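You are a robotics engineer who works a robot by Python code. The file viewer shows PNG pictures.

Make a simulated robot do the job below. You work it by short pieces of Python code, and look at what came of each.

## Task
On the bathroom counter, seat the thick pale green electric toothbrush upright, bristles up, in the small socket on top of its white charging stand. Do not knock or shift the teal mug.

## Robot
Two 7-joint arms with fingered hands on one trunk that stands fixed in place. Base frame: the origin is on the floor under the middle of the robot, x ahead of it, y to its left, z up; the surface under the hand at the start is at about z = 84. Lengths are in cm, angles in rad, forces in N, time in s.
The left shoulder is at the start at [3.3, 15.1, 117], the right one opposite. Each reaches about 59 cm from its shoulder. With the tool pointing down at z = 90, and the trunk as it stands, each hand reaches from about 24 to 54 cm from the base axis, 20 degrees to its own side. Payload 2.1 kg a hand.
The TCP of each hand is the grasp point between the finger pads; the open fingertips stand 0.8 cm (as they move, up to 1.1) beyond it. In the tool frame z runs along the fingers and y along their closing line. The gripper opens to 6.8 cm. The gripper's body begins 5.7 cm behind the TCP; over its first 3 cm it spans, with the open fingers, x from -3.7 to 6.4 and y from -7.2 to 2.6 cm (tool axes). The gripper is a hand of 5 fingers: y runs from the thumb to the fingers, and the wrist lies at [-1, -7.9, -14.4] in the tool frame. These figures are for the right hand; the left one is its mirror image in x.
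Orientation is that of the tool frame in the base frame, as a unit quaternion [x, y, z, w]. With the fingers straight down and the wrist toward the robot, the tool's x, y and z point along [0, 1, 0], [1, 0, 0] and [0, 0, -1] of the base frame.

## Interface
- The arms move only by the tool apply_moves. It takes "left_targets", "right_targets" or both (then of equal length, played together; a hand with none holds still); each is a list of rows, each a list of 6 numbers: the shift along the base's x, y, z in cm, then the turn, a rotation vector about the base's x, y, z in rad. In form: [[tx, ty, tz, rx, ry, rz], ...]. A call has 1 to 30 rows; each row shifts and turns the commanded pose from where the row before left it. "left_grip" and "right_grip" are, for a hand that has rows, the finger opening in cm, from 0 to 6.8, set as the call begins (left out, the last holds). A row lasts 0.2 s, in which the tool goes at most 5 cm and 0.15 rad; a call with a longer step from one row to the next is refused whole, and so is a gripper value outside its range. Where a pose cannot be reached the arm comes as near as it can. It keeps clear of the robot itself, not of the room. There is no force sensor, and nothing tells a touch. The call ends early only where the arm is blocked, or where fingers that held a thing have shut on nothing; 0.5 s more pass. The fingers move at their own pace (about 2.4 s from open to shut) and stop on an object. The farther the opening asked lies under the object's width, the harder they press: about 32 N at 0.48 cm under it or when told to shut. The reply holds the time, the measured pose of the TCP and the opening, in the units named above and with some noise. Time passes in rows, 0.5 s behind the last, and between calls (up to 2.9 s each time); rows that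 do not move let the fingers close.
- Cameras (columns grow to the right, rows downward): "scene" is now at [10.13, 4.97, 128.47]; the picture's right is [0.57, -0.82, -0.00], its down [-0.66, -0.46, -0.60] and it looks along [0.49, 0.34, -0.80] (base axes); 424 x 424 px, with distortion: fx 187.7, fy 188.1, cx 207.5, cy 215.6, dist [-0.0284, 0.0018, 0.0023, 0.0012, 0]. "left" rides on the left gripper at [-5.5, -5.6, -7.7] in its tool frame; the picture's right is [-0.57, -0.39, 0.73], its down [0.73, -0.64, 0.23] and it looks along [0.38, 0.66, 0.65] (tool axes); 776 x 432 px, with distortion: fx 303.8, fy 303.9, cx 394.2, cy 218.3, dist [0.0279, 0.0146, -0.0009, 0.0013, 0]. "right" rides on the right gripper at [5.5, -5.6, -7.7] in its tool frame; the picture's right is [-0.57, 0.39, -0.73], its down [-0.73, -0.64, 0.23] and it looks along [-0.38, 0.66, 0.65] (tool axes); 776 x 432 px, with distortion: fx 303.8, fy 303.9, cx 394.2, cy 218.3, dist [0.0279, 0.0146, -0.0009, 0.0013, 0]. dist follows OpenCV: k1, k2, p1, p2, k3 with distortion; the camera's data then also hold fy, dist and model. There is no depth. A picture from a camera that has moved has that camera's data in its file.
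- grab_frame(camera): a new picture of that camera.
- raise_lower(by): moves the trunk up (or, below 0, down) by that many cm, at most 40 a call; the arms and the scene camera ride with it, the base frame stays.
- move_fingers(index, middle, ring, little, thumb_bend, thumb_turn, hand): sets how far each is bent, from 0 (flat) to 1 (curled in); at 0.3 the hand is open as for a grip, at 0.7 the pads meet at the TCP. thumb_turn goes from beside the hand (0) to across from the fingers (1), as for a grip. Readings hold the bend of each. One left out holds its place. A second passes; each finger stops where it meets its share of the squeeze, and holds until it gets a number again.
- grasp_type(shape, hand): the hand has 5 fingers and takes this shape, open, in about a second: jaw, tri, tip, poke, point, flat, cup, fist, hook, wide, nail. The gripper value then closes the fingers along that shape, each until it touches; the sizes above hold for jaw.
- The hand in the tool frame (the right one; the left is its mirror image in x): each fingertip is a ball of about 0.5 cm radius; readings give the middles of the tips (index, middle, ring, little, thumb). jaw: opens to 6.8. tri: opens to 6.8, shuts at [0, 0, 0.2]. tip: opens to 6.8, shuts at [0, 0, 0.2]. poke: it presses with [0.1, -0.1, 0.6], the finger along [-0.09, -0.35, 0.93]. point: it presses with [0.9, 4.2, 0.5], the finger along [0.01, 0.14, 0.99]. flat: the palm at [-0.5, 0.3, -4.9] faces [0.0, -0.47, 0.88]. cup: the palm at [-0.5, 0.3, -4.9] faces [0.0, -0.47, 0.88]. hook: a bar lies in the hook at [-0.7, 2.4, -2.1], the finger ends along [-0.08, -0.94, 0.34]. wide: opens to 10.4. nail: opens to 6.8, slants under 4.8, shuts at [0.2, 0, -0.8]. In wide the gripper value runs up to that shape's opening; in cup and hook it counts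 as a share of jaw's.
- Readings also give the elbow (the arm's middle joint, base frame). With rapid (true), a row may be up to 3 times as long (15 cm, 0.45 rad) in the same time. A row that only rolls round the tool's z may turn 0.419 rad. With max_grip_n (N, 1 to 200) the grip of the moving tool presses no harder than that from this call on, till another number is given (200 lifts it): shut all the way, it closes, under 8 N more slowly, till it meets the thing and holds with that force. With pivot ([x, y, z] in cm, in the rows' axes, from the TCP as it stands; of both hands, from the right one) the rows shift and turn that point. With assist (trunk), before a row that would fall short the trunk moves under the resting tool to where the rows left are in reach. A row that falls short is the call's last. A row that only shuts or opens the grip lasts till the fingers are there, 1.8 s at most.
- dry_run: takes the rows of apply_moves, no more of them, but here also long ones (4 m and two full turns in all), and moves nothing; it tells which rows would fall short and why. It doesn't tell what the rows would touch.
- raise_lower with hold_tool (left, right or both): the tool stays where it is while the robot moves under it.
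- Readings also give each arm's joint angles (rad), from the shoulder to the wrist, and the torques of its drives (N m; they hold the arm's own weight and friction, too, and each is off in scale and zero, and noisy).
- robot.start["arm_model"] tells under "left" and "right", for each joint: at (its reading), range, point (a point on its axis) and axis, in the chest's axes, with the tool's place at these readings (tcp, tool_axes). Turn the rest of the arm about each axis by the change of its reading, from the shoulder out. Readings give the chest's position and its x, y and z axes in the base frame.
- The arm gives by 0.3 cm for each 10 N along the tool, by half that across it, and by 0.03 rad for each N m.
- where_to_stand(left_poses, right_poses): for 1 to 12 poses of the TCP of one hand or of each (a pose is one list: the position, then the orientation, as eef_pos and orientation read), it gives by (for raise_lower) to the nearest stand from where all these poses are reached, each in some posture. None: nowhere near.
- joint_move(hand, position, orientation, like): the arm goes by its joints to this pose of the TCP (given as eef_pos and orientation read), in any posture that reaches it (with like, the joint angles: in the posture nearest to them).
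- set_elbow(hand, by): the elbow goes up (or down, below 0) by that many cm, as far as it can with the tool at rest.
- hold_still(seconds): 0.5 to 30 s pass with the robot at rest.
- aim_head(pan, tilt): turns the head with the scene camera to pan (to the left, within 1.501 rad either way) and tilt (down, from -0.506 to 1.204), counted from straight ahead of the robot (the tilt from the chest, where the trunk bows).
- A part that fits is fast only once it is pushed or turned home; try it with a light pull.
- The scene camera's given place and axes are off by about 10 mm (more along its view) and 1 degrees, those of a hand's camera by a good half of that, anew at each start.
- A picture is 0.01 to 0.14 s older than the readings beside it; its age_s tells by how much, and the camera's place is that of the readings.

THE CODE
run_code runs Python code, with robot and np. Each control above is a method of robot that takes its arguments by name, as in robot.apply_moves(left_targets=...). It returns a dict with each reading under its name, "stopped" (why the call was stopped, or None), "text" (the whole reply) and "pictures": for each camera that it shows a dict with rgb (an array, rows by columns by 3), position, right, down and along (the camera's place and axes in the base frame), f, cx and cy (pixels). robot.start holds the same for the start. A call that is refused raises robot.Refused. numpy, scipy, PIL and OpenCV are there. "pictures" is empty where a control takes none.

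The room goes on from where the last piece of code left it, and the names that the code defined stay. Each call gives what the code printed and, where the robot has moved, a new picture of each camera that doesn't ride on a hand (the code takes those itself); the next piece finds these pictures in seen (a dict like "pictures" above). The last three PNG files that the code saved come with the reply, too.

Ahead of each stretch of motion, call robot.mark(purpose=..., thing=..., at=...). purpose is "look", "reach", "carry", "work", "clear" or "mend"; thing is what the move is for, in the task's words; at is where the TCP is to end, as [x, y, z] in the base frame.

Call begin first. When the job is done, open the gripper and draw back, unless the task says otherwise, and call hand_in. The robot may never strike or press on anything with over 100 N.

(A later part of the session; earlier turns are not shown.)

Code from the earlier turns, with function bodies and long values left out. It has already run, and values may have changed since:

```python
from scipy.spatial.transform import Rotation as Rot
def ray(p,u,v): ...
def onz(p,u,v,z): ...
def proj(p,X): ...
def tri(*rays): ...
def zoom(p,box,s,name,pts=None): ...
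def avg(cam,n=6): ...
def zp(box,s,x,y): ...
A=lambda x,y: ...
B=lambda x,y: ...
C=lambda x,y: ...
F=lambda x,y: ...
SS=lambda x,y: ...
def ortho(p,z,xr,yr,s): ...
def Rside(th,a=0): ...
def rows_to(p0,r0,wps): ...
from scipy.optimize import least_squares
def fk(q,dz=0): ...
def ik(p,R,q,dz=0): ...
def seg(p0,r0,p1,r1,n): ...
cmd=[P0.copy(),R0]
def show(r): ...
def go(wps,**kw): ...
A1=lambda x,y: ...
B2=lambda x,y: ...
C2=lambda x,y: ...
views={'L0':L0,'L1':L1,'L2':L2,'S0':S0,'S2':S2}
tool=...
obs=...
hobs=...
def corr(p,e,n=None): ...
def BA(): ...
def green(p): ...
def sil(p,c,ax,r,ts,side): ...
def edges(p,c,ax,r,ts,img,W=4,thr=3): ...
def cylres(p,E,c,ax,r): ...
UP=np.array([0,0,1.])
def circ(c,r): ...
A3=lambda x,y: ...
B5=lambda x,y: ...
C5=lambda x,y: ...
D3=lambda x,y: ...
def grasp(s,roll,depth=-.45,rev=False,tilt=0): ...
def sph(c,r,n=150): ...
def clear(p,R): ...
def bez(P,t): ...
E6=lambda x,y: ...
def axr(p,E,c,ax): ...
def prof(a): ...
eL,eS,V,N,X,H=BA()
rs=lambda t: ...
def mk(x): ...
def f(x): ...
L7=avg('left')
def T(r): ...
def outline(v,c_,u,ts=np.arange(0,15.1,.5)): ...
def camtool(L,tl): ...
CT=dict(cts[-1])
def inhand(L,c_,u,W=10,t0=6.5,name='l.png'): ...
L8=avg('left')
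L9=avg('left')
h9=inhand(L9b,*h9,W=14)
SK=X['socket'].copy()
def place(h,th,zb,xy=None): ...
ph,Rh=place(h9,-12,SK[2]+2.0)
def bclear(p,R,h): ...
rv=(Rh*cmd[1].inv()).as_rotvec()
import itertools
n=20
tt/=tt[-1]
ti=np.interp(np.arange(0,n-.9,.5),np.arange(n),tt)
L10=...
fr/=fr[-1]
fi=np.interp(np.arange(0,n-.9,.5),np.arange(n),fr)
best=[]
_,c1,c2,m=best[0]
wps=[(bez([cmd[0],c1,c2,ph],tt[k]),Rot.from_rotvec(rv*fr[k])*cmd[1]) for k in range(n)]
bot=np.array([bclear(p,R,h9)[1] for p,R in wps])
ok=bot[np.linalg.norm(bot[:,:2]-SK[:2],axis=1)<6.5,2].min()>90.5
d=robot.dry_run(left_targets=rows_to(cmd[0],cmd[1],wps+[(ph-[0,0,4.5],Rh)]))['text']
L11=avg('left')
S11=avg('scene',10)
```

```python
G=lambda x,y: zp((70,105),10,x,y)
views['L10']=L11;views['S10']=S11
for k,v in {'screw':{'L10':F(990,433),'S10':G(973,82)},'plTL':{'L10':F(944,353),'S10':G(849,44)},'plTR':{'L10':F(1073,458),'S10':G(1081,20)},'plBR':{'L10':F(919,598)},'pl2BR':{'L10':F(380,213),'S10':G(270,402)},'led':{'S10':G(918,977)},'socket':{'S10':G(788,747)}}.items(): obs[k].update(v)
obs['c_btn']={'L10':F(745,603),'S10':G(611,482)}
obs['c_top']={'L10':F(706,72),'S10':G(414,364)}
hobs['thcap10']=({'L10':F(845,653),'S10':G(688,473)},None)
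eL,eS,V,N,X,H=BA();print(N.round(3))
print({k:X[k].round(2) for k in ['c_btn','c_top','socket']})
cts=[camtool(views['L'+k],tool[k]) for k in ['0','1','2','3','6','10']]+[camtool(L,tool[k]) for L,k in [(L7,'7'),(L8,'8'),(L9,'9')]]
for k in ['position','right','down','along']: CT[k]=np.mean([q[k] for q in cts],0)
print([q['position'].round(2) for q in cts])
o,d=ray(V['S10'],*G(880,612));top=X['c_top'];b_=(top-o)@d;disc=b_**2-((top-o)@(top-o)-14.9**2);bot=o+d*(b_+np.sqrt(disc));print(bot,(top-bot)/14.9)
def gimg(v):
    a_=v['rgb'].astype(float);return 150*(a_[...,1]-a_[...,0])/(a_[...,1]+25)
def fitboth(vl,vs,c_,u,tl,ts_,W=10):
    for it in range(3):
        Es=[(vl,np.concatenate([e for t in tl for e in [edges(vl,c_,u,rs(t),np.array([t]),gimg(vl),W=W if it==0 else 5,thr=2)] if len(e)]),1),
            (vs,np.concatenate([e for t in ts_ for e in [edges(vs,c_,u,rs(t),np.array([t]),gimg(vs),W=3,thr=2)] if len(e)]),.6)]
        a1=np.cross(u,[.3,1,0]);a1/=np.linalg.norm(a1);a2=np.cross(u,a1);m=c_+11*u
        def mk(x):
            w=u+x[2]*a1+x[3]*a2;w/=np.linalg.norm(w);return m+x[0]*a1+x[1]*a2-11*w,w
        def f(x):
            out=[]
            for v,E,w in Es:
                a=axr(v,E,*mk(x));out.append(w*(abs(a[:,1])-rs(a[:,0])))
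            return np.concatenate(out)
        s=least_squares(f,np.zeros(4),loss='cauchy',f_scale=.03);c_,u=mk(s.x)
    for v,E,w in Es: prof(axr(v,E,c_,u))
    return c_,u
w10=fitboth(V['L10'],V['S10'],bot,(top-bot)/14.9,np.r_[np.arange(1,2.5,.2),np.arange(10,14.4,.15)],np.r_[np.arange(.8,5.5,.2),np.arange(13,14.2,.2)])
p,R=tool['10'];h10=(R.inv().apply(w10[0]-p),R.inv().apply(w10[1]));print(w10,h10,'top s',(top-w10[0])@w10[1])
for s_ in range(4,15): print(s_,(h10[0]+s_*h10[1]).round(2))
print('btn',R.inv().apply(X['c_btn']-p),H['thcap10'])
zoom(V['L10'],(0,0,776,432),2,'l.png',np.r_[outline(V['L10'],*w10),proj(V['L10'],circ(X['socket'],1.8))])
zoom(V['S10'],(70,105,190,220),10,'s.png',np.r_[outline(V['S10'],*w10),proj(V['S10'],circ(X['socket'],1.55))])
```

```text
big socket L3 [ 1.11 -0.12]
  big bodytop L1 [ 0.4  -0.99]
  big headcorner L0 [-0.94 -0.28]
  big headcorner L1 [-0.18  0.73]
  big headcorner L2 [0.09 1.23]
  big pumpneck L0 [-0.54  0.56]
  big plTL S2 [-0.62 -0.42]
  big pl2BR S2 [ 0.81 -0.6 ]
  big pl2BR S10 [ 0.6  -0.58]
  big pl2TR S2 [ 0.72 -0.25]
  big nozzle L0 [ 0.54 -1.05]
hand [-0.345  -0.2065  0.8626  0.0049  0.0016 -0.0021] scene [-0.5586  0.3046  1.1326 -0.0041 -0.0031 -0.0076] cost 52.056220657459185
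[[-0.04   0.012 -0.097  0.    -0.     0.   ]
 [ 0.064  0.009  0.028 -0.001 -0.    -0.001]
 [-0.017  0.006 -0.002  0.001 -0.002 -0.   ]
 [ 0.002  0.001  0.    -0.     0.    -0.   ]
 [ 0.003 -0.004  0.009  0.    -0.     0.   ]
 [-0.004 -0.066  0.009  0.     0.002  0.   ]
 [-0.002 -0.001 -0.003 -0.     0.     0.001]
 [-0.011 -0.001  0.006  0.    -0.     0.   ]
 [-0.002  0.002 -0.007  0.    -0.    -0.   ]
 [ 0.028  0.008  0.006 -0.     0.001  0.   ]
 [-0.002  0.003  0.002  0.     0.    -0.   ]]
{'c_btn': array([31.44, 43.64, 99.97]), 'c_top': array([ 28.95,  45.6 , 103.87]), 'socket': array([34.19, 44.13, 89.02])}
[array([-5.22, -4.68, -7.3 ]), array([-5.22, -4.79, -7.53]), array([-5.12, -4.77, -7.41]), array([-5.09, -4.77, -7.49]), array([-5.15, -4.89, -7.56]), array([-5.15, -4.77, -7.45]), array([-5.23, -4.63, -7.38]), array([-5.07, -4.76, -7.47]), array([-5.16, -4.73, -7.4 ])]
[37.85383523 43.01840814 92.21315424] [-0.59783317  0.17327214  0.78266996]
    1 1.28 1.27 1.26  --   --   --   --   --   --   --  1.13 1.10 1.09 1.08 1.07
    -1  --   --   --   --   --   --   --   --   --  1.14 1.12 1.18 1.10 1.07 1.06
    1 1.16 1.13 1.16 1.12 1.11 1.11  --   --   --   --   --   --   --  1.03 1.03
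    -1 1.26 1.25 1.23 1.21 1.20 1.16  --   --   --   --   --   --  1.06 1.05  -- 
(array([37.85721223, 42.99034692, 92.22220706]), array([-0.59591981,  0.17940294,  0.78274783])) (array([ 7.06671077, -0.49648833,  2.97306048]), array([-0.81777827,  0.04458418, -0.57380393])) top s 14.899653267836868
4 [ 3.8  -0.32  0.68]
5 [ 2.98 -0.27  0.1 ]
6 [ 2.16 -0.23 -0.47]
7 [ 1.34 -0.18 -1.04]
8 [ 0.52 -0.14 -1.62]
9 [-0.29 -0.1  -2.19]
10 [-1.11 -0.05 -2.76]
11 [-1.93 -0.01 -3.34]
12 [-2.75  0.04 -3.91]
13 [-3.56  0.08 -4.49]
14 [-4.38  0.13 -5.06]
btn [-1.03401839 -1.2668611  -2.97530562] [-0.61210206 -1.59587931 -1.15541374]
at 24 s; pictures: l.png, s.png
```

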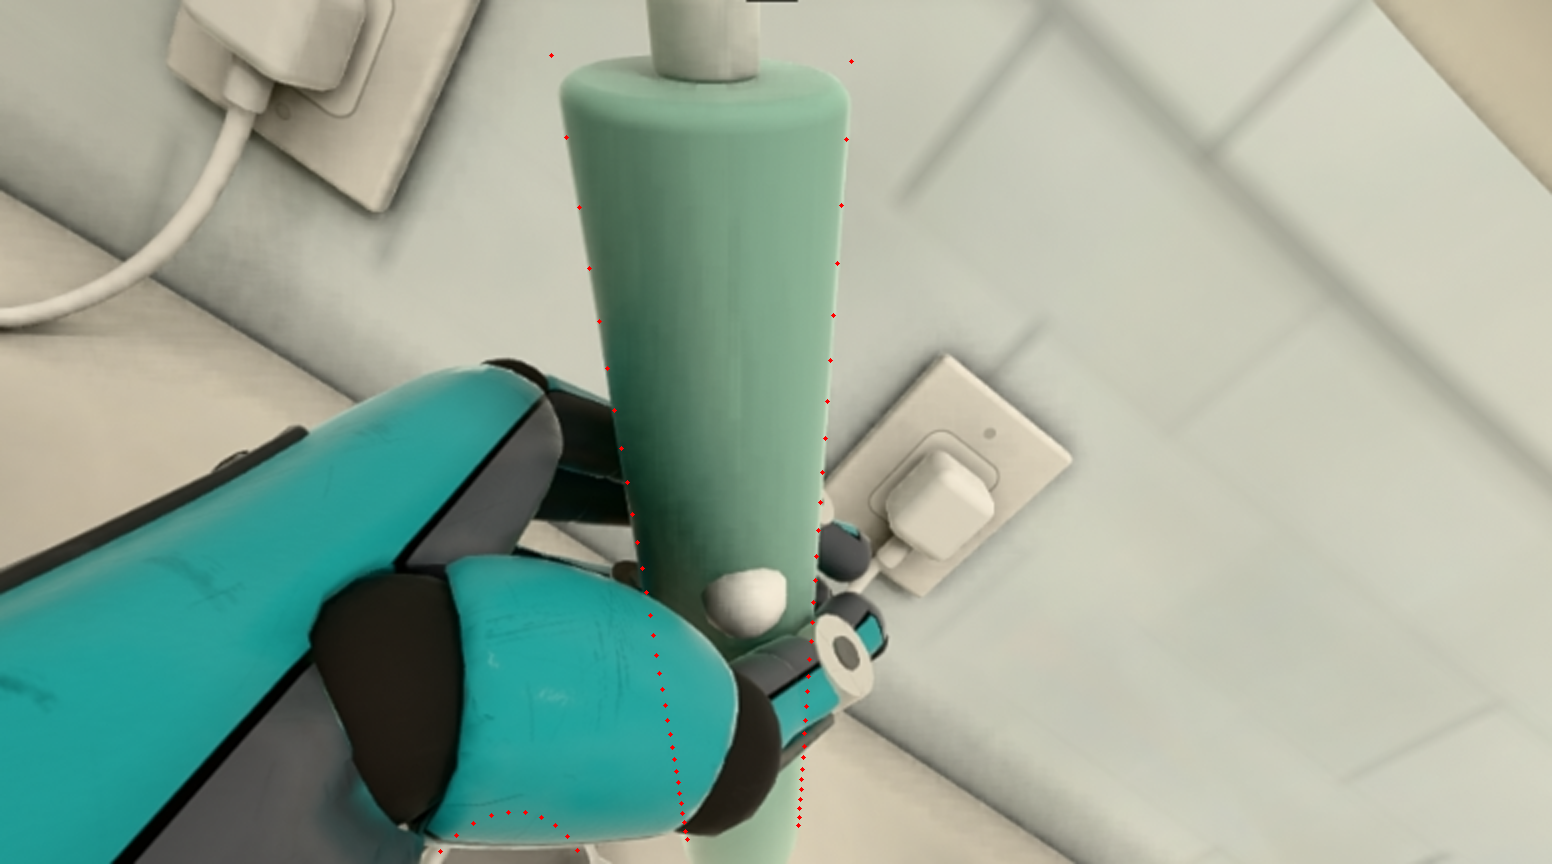

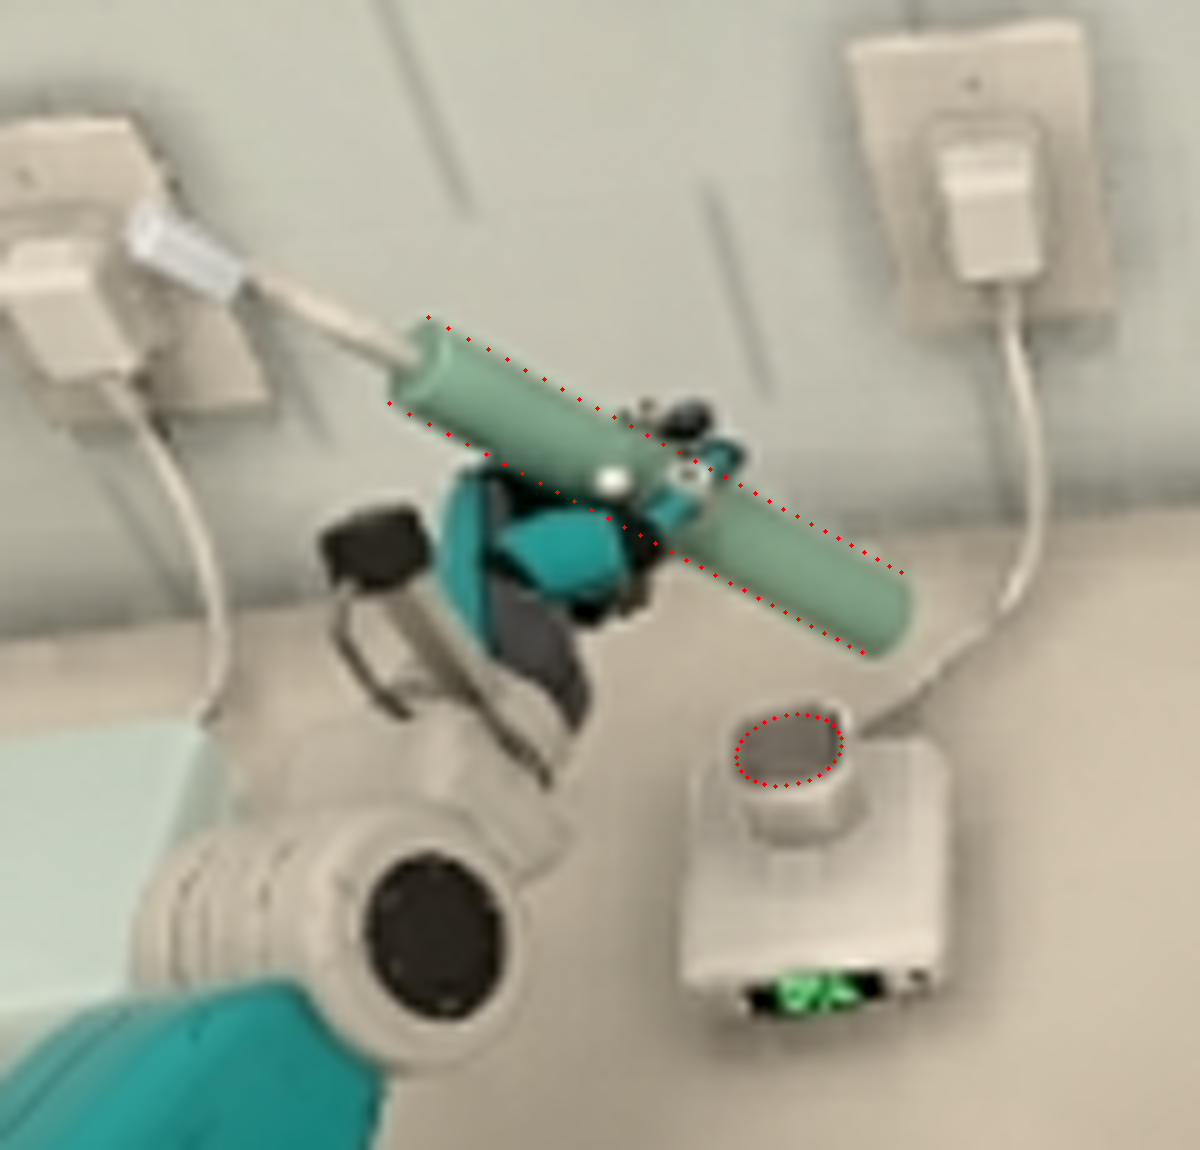

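```python
def toolcam(L):
    # tool pose as given by the hand camera's data (less noisy than the TCP reading)
    v=corr(L,eL);Rc=np.array([v['right'],v['down'],v['along']]).T;Rt=np.array([CT['right'],CT['down'],CT['along']]).T
    R=Rot.from_matrix(Rc@Rt.T);return v['position']-R.apply(CT['position']),R
def bottom_path(tl,h,b1,fracs,R1=None):
    p,R=tl;w=R.apply(h[1]);ax=np.cross(w,UP);rv=ax/np.linalg.norm(ax)*np.arcsin(np.linalg.norm(ax))
    if R1 is not None: rv=(R1*R.inv()).as_rotvec()
    b0=p+R.apply(h[0]);out=[]
    for t in fracs:
        Rk=Rot.from_rotvec(rv*t)*R;out.append((b0+(np.array(b1)-b0)*t-Rk.apply(h[0]),Rk))
    return out
SK=np.array([34.15,44.05,89.15])
tl=toolcam(L11);print(tl[0],tool['10'][0])
cmd[0],cmd[1]=tool['10'][0].copy(),tool['10'][1]
fr=np.cumsum([.3,.7,1,1,1,1,.7,.3]);fr/=fr[-1]
wps=bottom_path(tool['10'],h10,SK+[0,0,1.3],fr)
d=robot.dry_run(left_targets=rows_to(cmd[0],cmd[1],wps+[(wps[-1][0]-[0,0,4],wps[-1][1])]))['text'];print(d,wps[-1][0])
if d.startswith('every'):
    robot.mark(purpose='carry',thing='thick pale green electric toothbrush',at=[float(v) for v in wps[-1][0]])
    r12=go(wps)
    L12=avg('left');S12=avg('scene',10);tool['12']=T(r12)
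    p,R=toolcam(L12);w12=(p+R.apply(h10[0]),R.apply(h10[1]));print(p,w12)
    vl=corr(L12,eL);vs=corr(S12,eS)
    zoom(vl,(0,0,776,432),2,'l.png',np.r_[outline(vl,*w12),proj(vl,circ(SK,1.8))])
    zoom(vs,(80,95,200,220),9,'s.png',np.r_[outline(vs,*w12),proj(vs,circ(SK,1.55))])
```

```text
[34.67351885 44.22835241 99.11731403] [34.67 44.24 99.1 ]
every row is in reach
left fingertips at the last pose, as now bent (base frame): [[36.5, 43.9, 94.2], [35.9, 44.1, 93.3], [31.5, 44.3, 95.1], [30.9, 44.4, 94.6], [35.8, 43.0, 93.9]] [35.77122883 43.85206154 97.95709183]
None
 time_s=26.1
 left_eef_pos=[36.04, 43.65, 97.94]
 left_orientation=[0.107, 0.879, -0.032, 0.463]
 left_gripper_width=0.66
 left_bend=[0.71, 0.71, 1.0, 1.0, 0.63, 1.0]
 left_fingertips=[[-0.63, 0.29, 0.15], [0.7, 0.45, 0.23], [1.65, -0.3, -4.35], [2.4, -0.26, -4.56], [0.1, -0.74, 0.01]]
 left_joint angles=[0.04, 0.571, 0.614, 1.681, 0.436, -0.836, 1.218]
 left_joint torques=[2.81, 3.99, 1.4, 1.85, -0.02, 0.55, -0.01]
 left_elbow=[5.0, 28.21, 99.6]
 chest position=[1.81, 0.23, 117.17]
[36.02197308 43.52414316 97.89857855] (array([34.44886591, 43.70197709, 90.38075312]), array([-0.0064577 ,  0.00224504,  0.99997663]))
at 26 s; pictures: scene, l.png, s.png
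```

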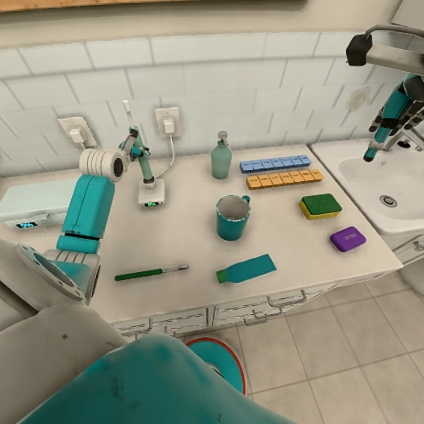

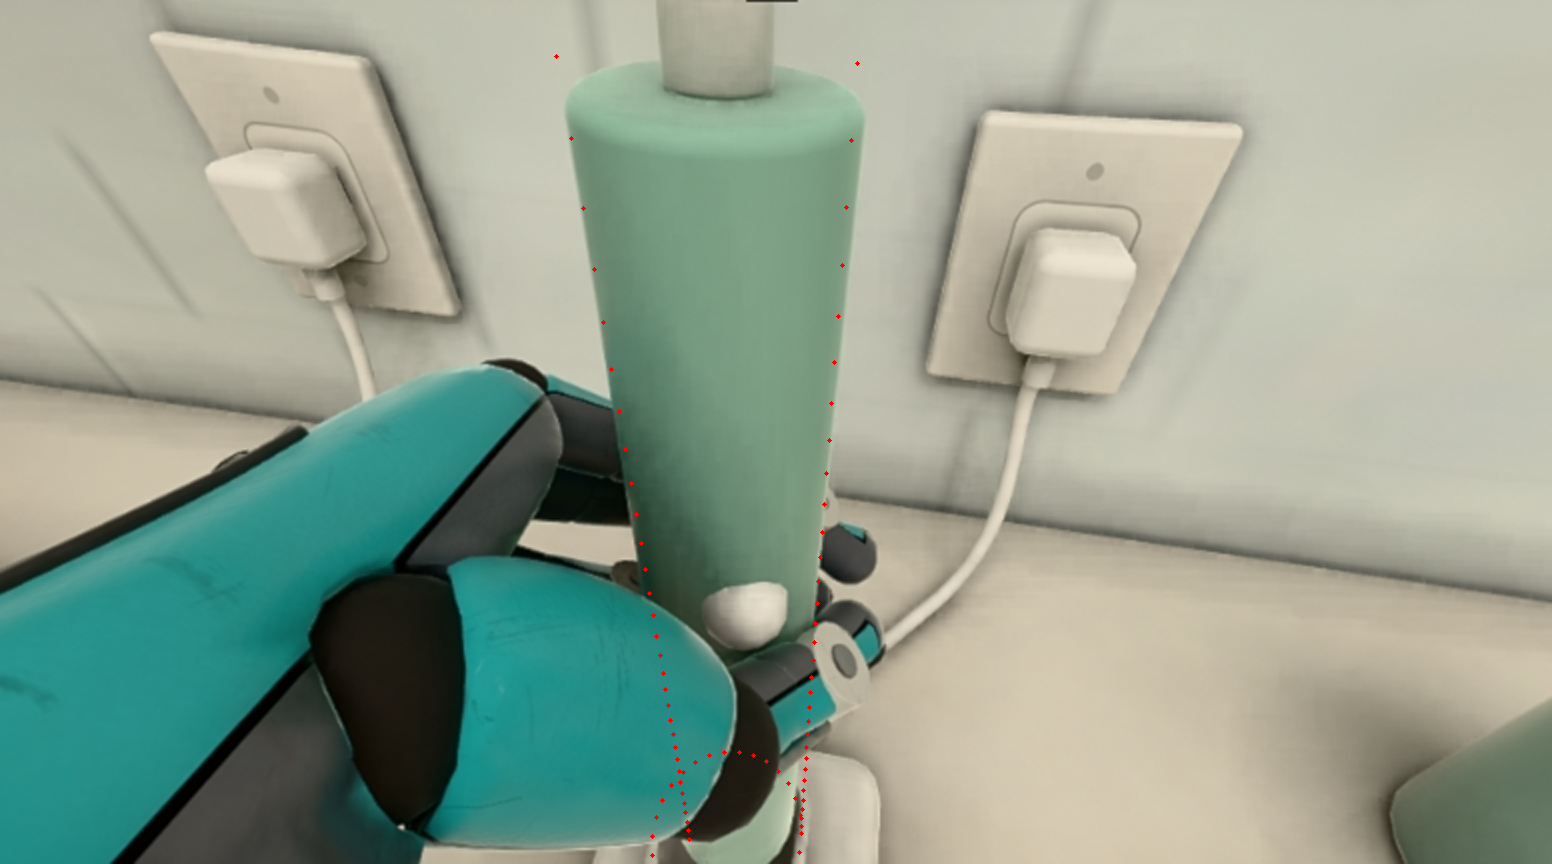

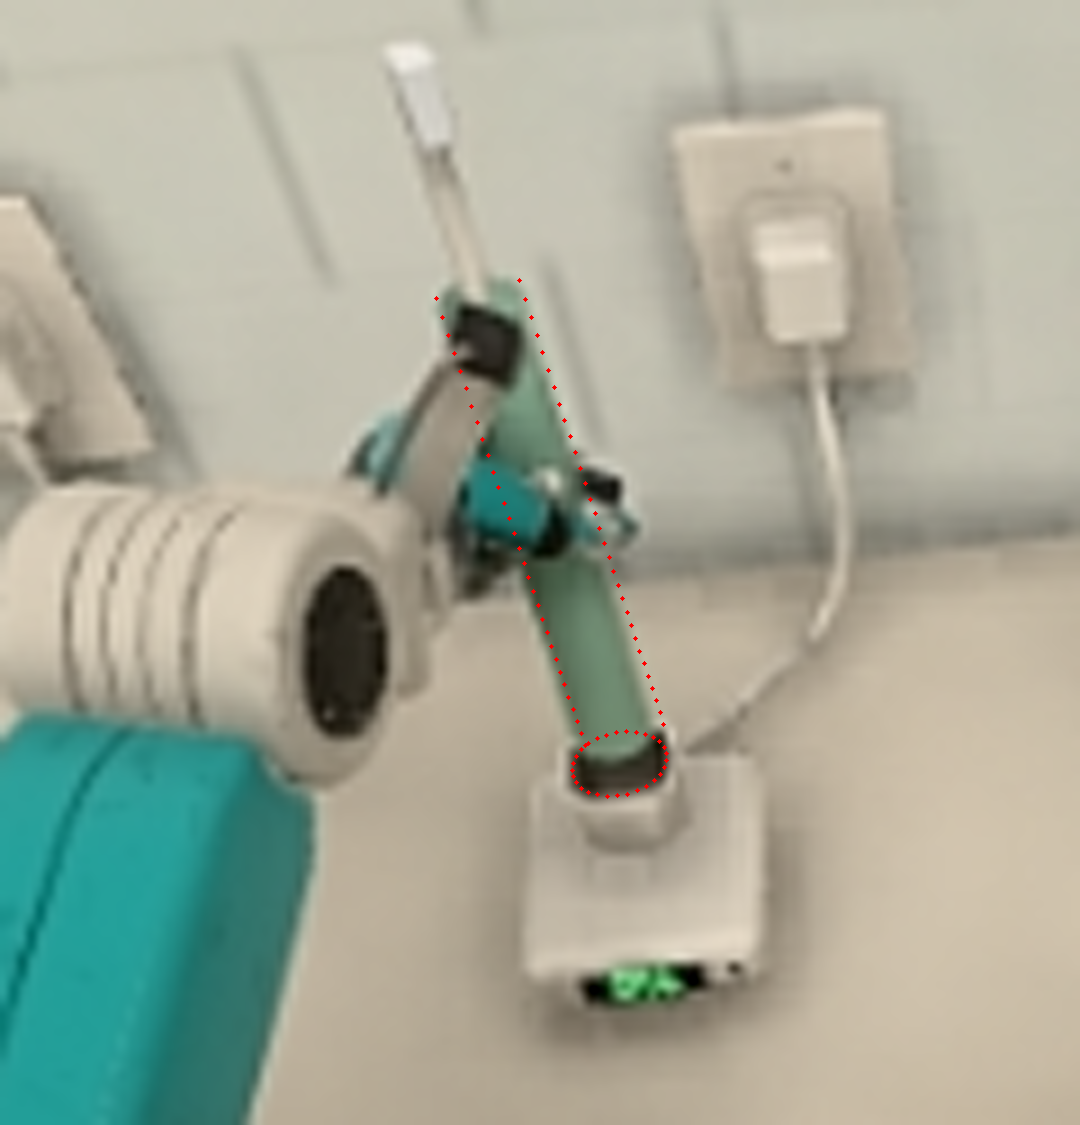

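```python
L13=avg('left');S13=avg('scene',10)
zoom(L13,(285,350,450,432),9,'a.png')
zoom(S13,(130,160,172,212),22,'b.png')
zoom(L13,(270,0,450,110),7,'c.png')
print(np.abs(L13['rgb'].astype(float)-L12['rgb']).max(),L13['position'],S13['position'])
```

```text
4.0 [ 31.61  38.38 106.57] [ 10.17   4.98 128.51]
at 26 s; pictures: a.png, b.png, c.png
```

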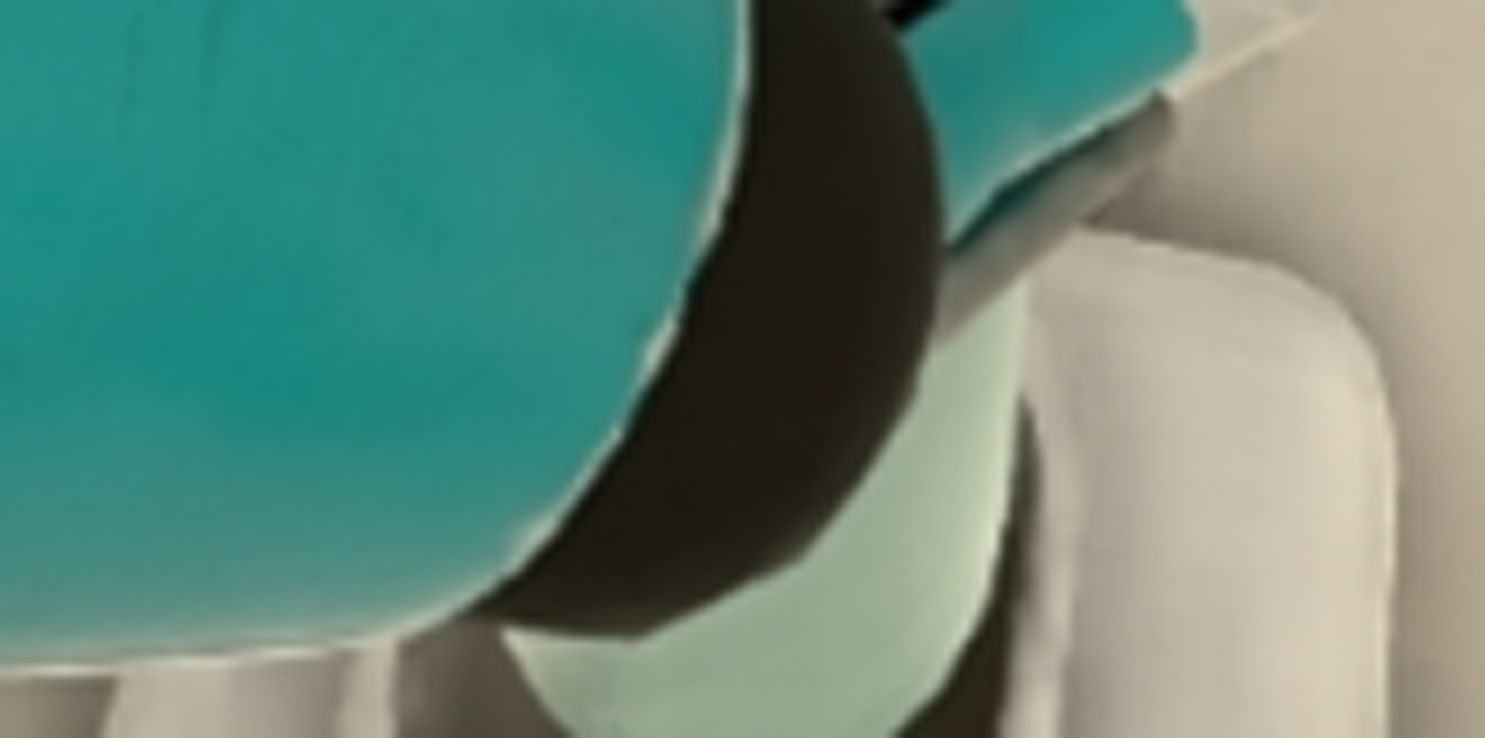

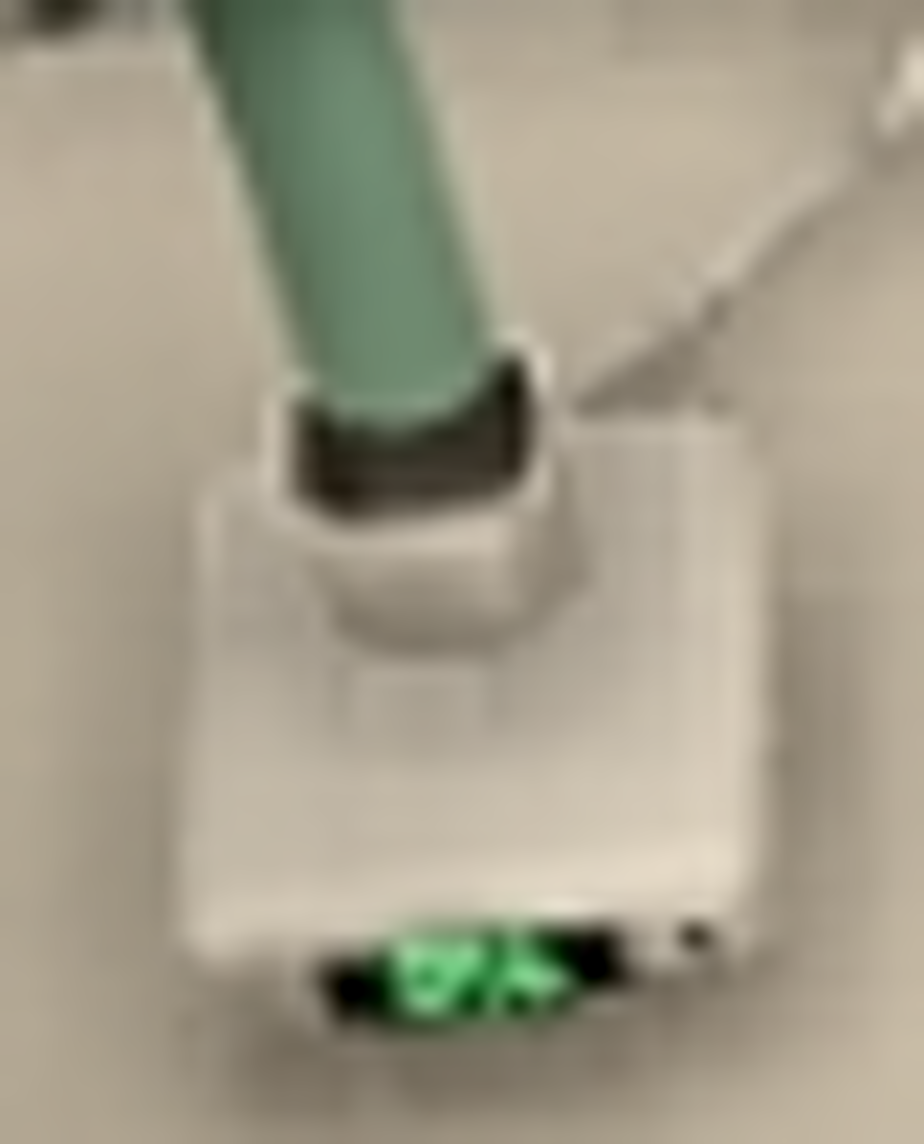

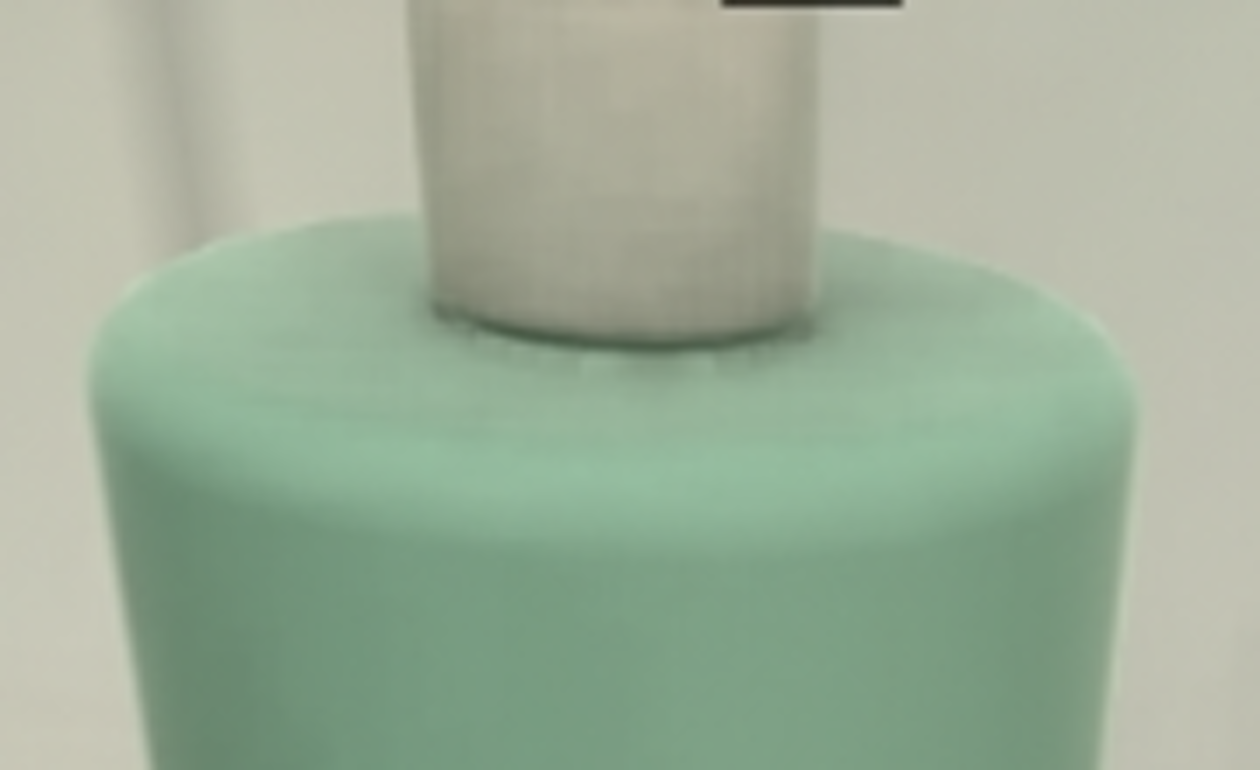

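```python
a_=lambda x,y: zp((285,350),9,x,y); b_=lambda x,y: zp((130,160),22,x,y); c__=lambda x,y: zp((270,0),7,x,y); s__=lambda x,y: zp((80,95),9,x,y)
views['L12']=L13;views['S12']=S13
for k,v in {'screw':{'L12':F(1094,171),'S12':s__(784,163)},'plTL':{'L12':F(984,110)},'plTR':{'L12':F(1244,125)},'plBR':{'L12':F(1116,394)},'plBL':{'L12':F(926,373)},'pl2BR':{'L12':F(460,316)},'screw2':{'L12':F(270,95)},'pl2TR':{'L12':F(366,57)},'led':{'S12':b_(692,936)}}.items(): obs[k].update(v)
eL,eS,V,N,X,H=BA();print(N[-2:].round(3),X['socket'])
# socket: rounded square, inner rim
rimp=[('L0',A(*a)) for a in [(148,400),(148,490),(165,325),(200,298),(260,303),(315,330),(347,400),(347,480),(330,550),(290,588),(220,572),(165,540)]]+\
[('L3',D3(*a)) for a in [(945,160),(980,128),(1060,105),(1130,125),(1230,178),(1320,230),(1345,270),(1300,308),(1150,305),(1060,260),(975,207)]]+\
[('L12',a_(*a)) for a in [(397,670),(395,725),(1040,470),(1030,570),(1012,680),(1028,405)]]+[('S12',b_(*a)) for a in [(290,440),(380,522),(460,506),(530,420)]]
def rsq(q,x):
    c,s=np.cos(x[3]),np.sin(x[3]);d=q[:2]-x[:2];l=np.abs([c*d[0]+s*d[1],-s*d[0]+c*d[1]])-(x[4]-x[5])
    return np.linalg.norm(np.maximum(l,0))+min(max(l),0)-x[5]
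s=least_squares(lambda x:[rsq(onz(V[v],*uv,x[2]),x) for v,uv in rimp],[*SK,.78,1.55,.9],loss='soft_l1',f_scale=.08);SQ=s.x;print('socket',SQ.round(2),s.fun.round(2))
vl,vs=V['L12'],V['S12']
w=fitboth(vl,vs,*w12,np.arange(10,14.4,.15),np.arange(1,6,.2),W=12);print('sil only',w)
El=np.concatenate([e for t in np.arange(10,14.3,.15) for e in [edges(vl,*w,rs(t),np.array([t]),gimg(vl),W=5,thr=2)] if len(e)])
Eb=np.array([a_(1026,300),a_(1020,400),a_(1010,490)]);arcL=[a_(*a) for a in [(503,635),(530,688),(565,730),(895,730),(945,685),(985,605)]];arcS=[b_(*a) for a in [(325,412),(385,431),(440,419),(480,388)]]
def ringres(v,uv,c_,u,r):
    o,d=ray(v,*uv);q=o+d*((c_-o)@u)/(d@u);return np.linalg.norm(q-c_)-r
def mk(x):
    u=np.array([x[3],x[4],1]);return x[:3],u/np.linalg.norm(u)
def f(x):
    c_,u=mk(x);a=axr(vl,El,c_,u);b=axr(vl,Eb,c_,u);o,d=ray(vl,*c__(622,300))
    return np.r_[.4*(abs(a[:,1])-rs(a[:,0])),abs(b[:,1])-rs(b[:,0]),[ringres(vl,uv,c_+.15*u,u,1.27) for uv in arcL],[.6*ringres(vs,uv,c_+.1*u,u,1.22) for uv in arcS],np.cross(c_+14.9*u-o,d)]
s=least_squares(f,[*w[0],0,0],loss='soft_l1',f_scale=.05);w13=mk(s.x);print('joint',w13,s.fun[-16:].round(2))
print('foot - socket',w13[0]-SQ[:3])
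def sqpts(x):
    P=np.array([[np.sign(np.cos(t))*(x[4]-x[5])+x[5]*np.cos(t),np.sign(np.sin(t))*(x[4]-x[5])+x[5]*np.sin(t),0] for t in np.linspace(.01,6.27,40)])
    return x[:3]+Rot.from_rotvec([0,0,x[3]]).apply(P)
zoom(vl,(285,350,450,432),9,'a.png',np.r_[outline(vl,*w13),proj(vl,sqpts(SQ)),proj(vl,circ(w13[0]+[0,0,.15],1.27))])
zoom(vs,(110,95,180,212),11,'b.png',np.r_[outline(vs,*w13),proj(vs,sqpts(SQ)),proj(vs,circ(w13[0]+[0,0,.15],1.27)),proj(vs,w13[0]+np.outer(np.arange(15,21.1,1),w13[1]))])
```

```text
big socket L3 [ 1.07 -0.11]
  big bodytop L1 [ 0.42 -0.93]
  big headcorner L0 [-0.92 -0.32]
  big headcorner L1 [-0.19  0.79]
  big headcorner L2 [0.13 1.22]
  big pump L1 [0.03 0.71]
  big pumpneck L0 [-0.51  0.52]
  big plTL S2 [-0.63 -0.48]
  big plTL S10 [-0.55 -0.53]
  big plBR L2 [0.64 0.54]
  big plBR L12 [-1.04  0.06]
  big pl2BR S2 [ 1.24 -0.24]
  big pl2BR S10 [ 1.02 -0.3 ]
  big pl2BR L12 [ 0.06 -0.73]
  big pl2TR S2 [ 0.49 -0.99]
  big nozzle L2 [-0.58 -0.48]
  big nozzle L0 [ 0.56 -1.06]
hand [-0.3486 -0.2068  0.8886  0.005   0.0017 -0.0024] scene [-0.5433  0.2781  1.187  -0.0044 -0.0033 -0.008 ] cost 61.580450284818475
[[-0.009 -0.011  0.026  0.001 -0.001  0.   ]
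 [ 0.003  0.001  0.002 -0.     0.    -0.001]] [34.18400413 44.10829088 89.03766617]
socket [34.27 44.13 89.02  0.83  1.62  1.07] [ 0.03 -0.06  0.08  0.08  0.06 -0.06 -0.02  0.05 -0.02  0.01 -0.05 -0.06  0.04  0.08  0.06 -0.09 -0.14 -0.03  0.01 -0.03 -0.05 -0.   -0.01  0.02  0.01  0.05  0.03 -0.01  0.05  0.05  0.01 -0.06 -0.09]
    1  --   --   --   --   --   --   --   --   --  1.11 1.12 1.11 1.09 1.08 1.07
    -1  --   --   --   --   --   --   --   --   --   --  1.12 1.17 1.10 1.07 1.05
    1 1.05 1.07 1.06 1.05 1.06 1.03  --   --   --   --   --   --   --   --   -- 
    -1  --  1.24 1.23 1.21 1.22 1.18  --   --   --   --   --   --   --   --   -- 
sil only (array([34.51495624, 44.07722183, 90.38905049]), array([-0.01746102, -0.03616796,  0.99919317]))
joint (array([34.31278584, 43.92427275, 90.27897721]), array([-0.00212978, -0.02476813,  0.99969095])) [ 0.01  0.03  0.03  0.02 -0.   -0.03 -0.06 -0.01  0.01  0.05  0.06  0.03 -0.01  0.04 -0.02 -0.  ]
foot - socket [ 0.04758359 -0.20754372  1.25411462]
at 26 s; pictures: a.png, b.png
```

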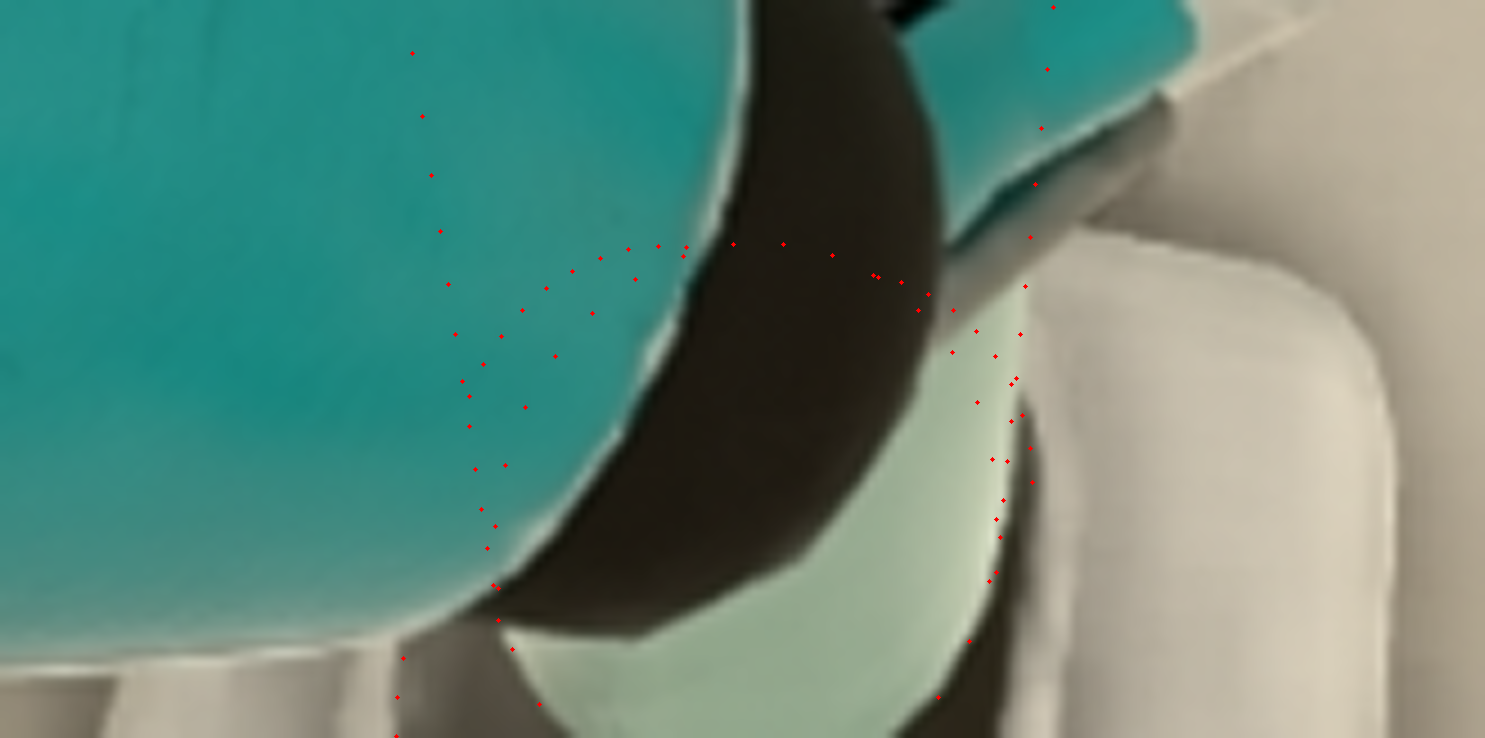

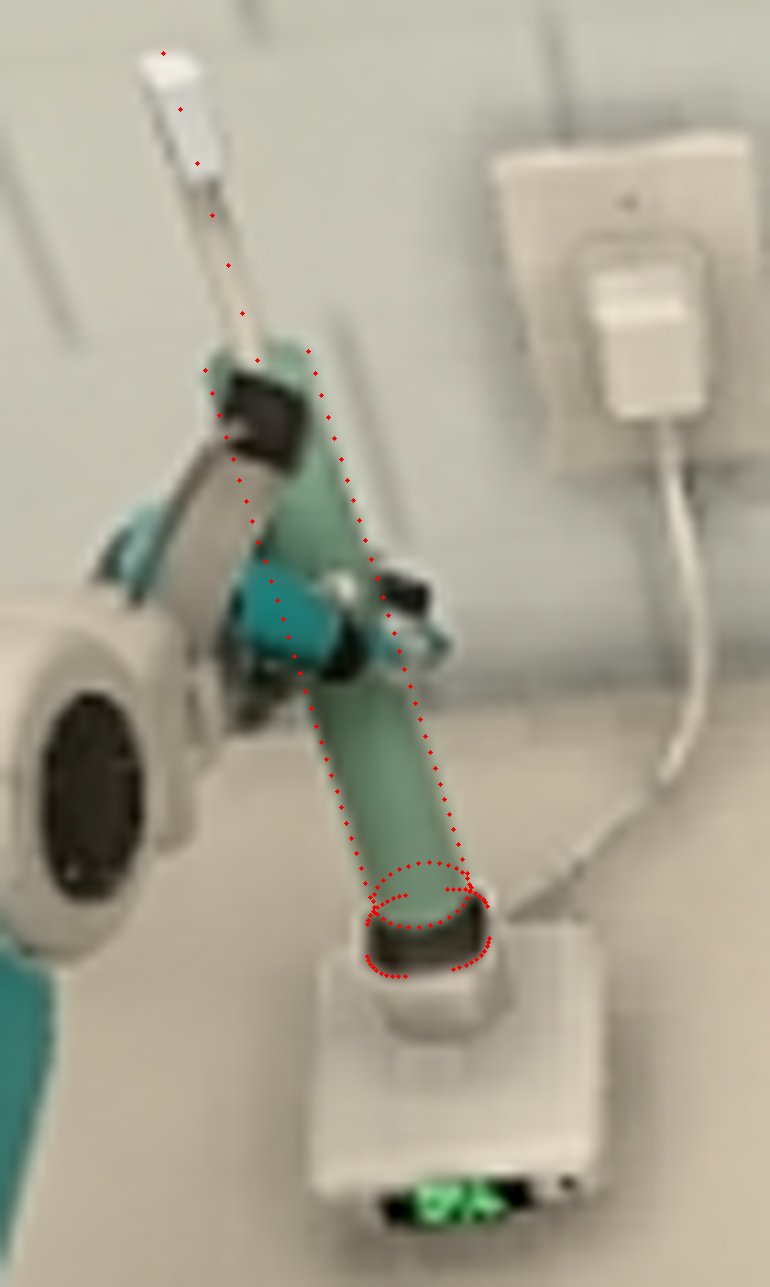

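```python
p,R=toolcam(L13);h13=(R.inv().apply(w13[0]-p),R.inv().apply(w13[1]))
cmd[0],cmd[1]=p.copy(),R
wps=bottom_path((p,R),h13,SQ[:3]+[-.03,0,.6],[.5,1])
wps+=[(wps[-1][0]-[0,0,dz],wps[-1][1]) for dz in (.35,.7,1.05,1.4)]
robot.mark(purpose='carry',thing='thick pale green electric toothbrush',at=[float(v) for v in wps[-1][0]-[0,0,1.4]])
r14=go(wps)
L14=avg('left');S14=avg('scene',10);tool['14']=T(r14)
p,R=toolcam(L14);w14=(p+R.apply(h13[0]),R.apply(h13[1]));print(p,cmd[0],w14)
def look(L,S,w):
    vl=corr(L,eL);vs=corr(S,eS)
    zoom(vl,(0,0,776,432),2,'l.png',np.r_[outline(vl,*w),proj(vl,sqpts(SQ)),proj(vl,w[0]+14.9*w[1])])
    zoom(vs,(110,95,180,212),11,'b.png',np.r_[proj(vs,sqpts(SQ))[::3],proj(vs,X['led']),proj(vs,w[0]+np.outer(np.arange(15,21.1,1),w[1]))])
look(L14,S14,w14)
# height of the socket's base on the stand, from earlier pictures
basep=[('L0',A(*a)) for a in [(470,380),(465,500),(440,580),(400,612),(440,320)]]+[('L3',D3(*a)) for a in [(843,320),(870,385),(925,428)]]
print(least_squares(lambda x:[rsq(onz(V[v],*uv,x[0]),SQ)-x[1] for v,uv in basep]+[2*(x[1]-.3)],[87,.3]).x)
```

```text
None
 time_s=27.7
 left_eef_pos=[35.91, 43.89, 95.9]
 left_orientation=[0.101, 0.881, -0.044, 0.46]
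 left_gripper_width=0.74
 left_bend=[0.72, 0.7, 1.0, 1.0, 0.64, 1.0]
 left_fingertips=[[-0.54, 0.19, 0.04], [0.7, 0.45, 0.23], [1.65, -0.3, -4.35], [2.4, -0.26, -4.56], [0.1, -0.76, 0.12]]
 left_joint angles=[0.031, 0.562, 0.606, 1.604, 0.471, -0.773, 1.187]
 left_joint torques=[2.17, 3.99, 1.45, 1.96, 0.0, 0.51, 0.01]
 left_elbow=[4.93, 27.71, 99.4]
 chest position=[1.81, 0.24, 117.17]
[35.88321496 44.01727244 95.94219545] [35.97129708 43.93749872 95.83165475] (array([34.11137067, 44.18889157, 88.34310431]), array([0.00470608, 0.00302175, 0.99998436]))
[86.84089632  0.28385363]
at 28 s; pictures: scene, l.png, b.png
```

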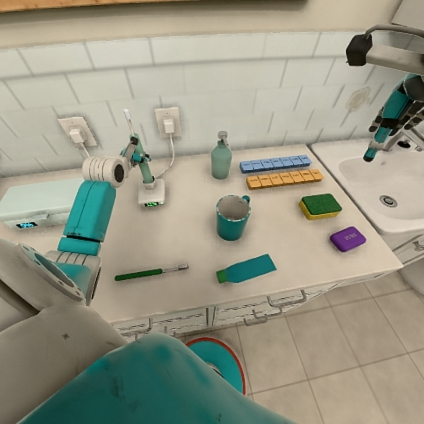

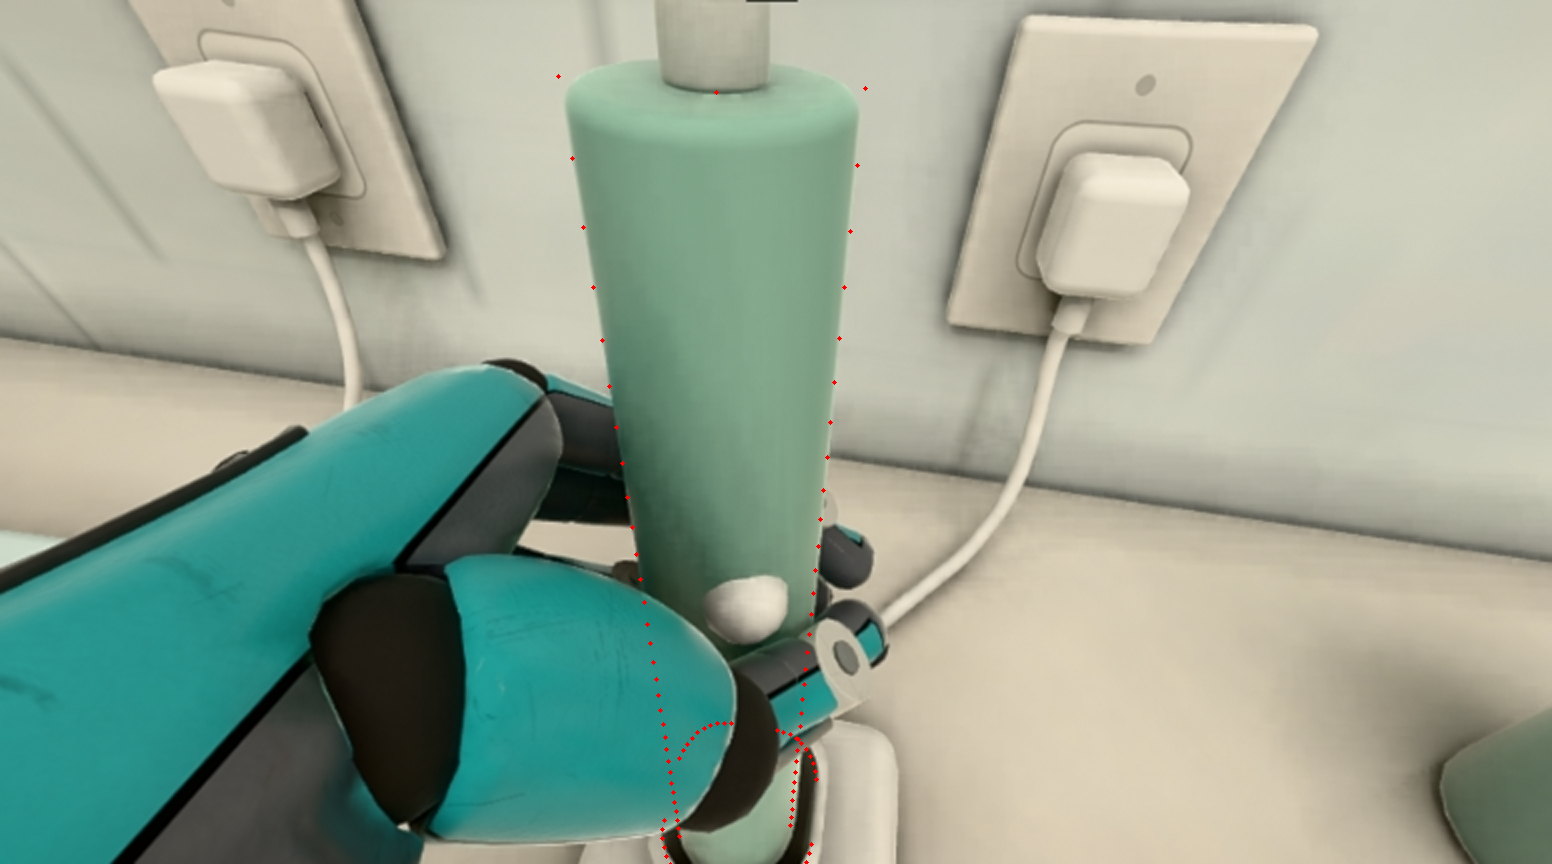

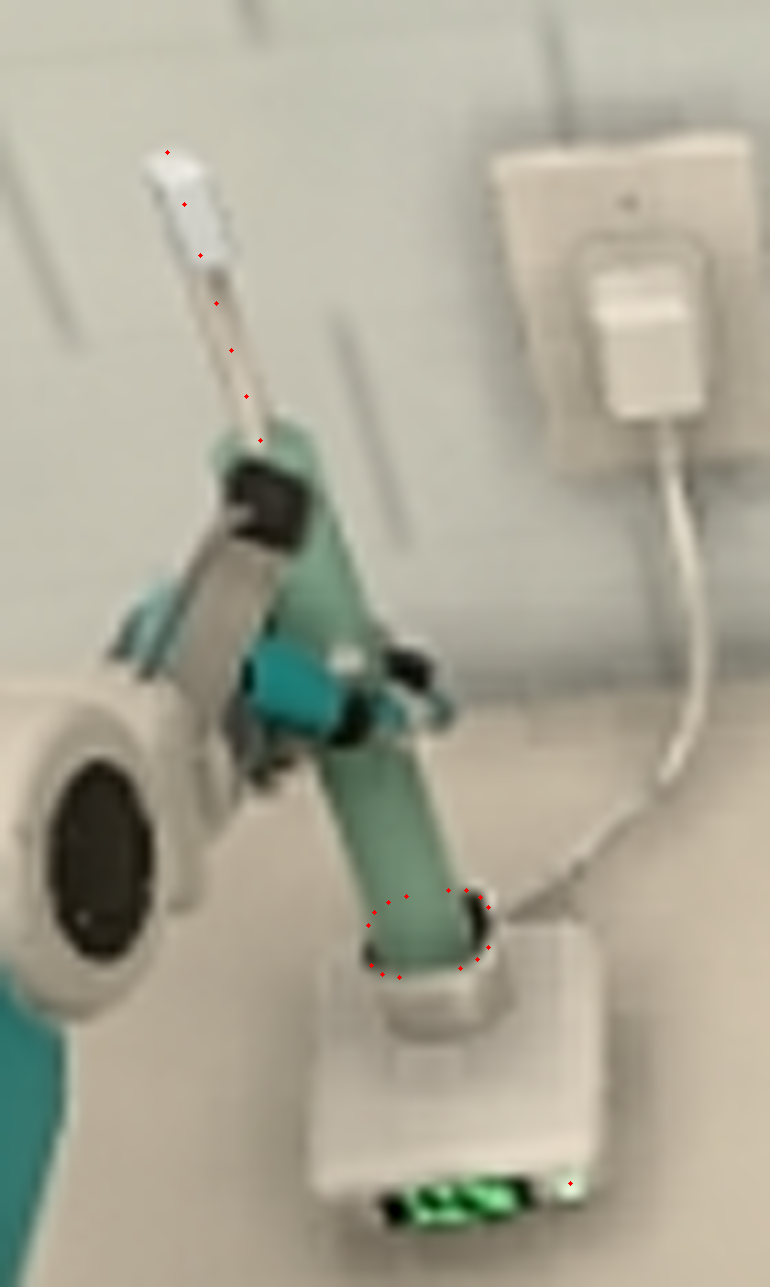

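```python
p0=cmd[0].copy()
robot.mark(purpose='carry',thing='thick pale green electric toothbrush',at=[float(v) for v in p0+[.08,0,-1.65]])
r15=go([(p0+np.array([.08,0,-1.65])*t,cmd[1]) for t in (.25,.5,.72,.88,1)])
L15=avg('left');S15=avg('scene',10);tool['15']=T(r15)
p,R=toolcam(L15);w15=(p+R.apply(h13[0]),R.apply(h13[1]));print(p,cmd[0],w15)
look(L15,S15,w15)
```

```text
None
 time_s=28.9
 left_eef_pos=[35.87, 43.89, 94.45]
 left_orientation=[0.102, 0.88, -0.044, 0.462]
 left_gripper_width=0.74
 left_bend=[0.71, 0.7, 1.0, 1.0, 0.64, 1.0]
 left_fingertips=[[-0.56, 0.3, 0.12], [0.7, 0.45, 0.23], [1.65, -0.3, -4.35], [2.4, -0.26, -4.56], [-0.01, -0.73, 0.07]]
 left_joint angles=[0.033, 0.546, 0.59, 1.546, 0.475, -0.707, 1.164]
 left_joint torques=[1.13, 3.23, 0.29, 0.39, 0.02, -0.25, -0.04]
 left_elbow=[5.02, 27.9, 99.22]
 chest position=[1.76, 0.11, 117.05]
[35.85286302 44.00644503 94.37285792] [36.05129708 43.93749872 94.18165475] (array([34.06302324, 44.19524434, 86.77839285]), array([0.00707829, 0.00079081, 0.99997464]))
at 29 s; pictures: scene, l.png, b.png
```

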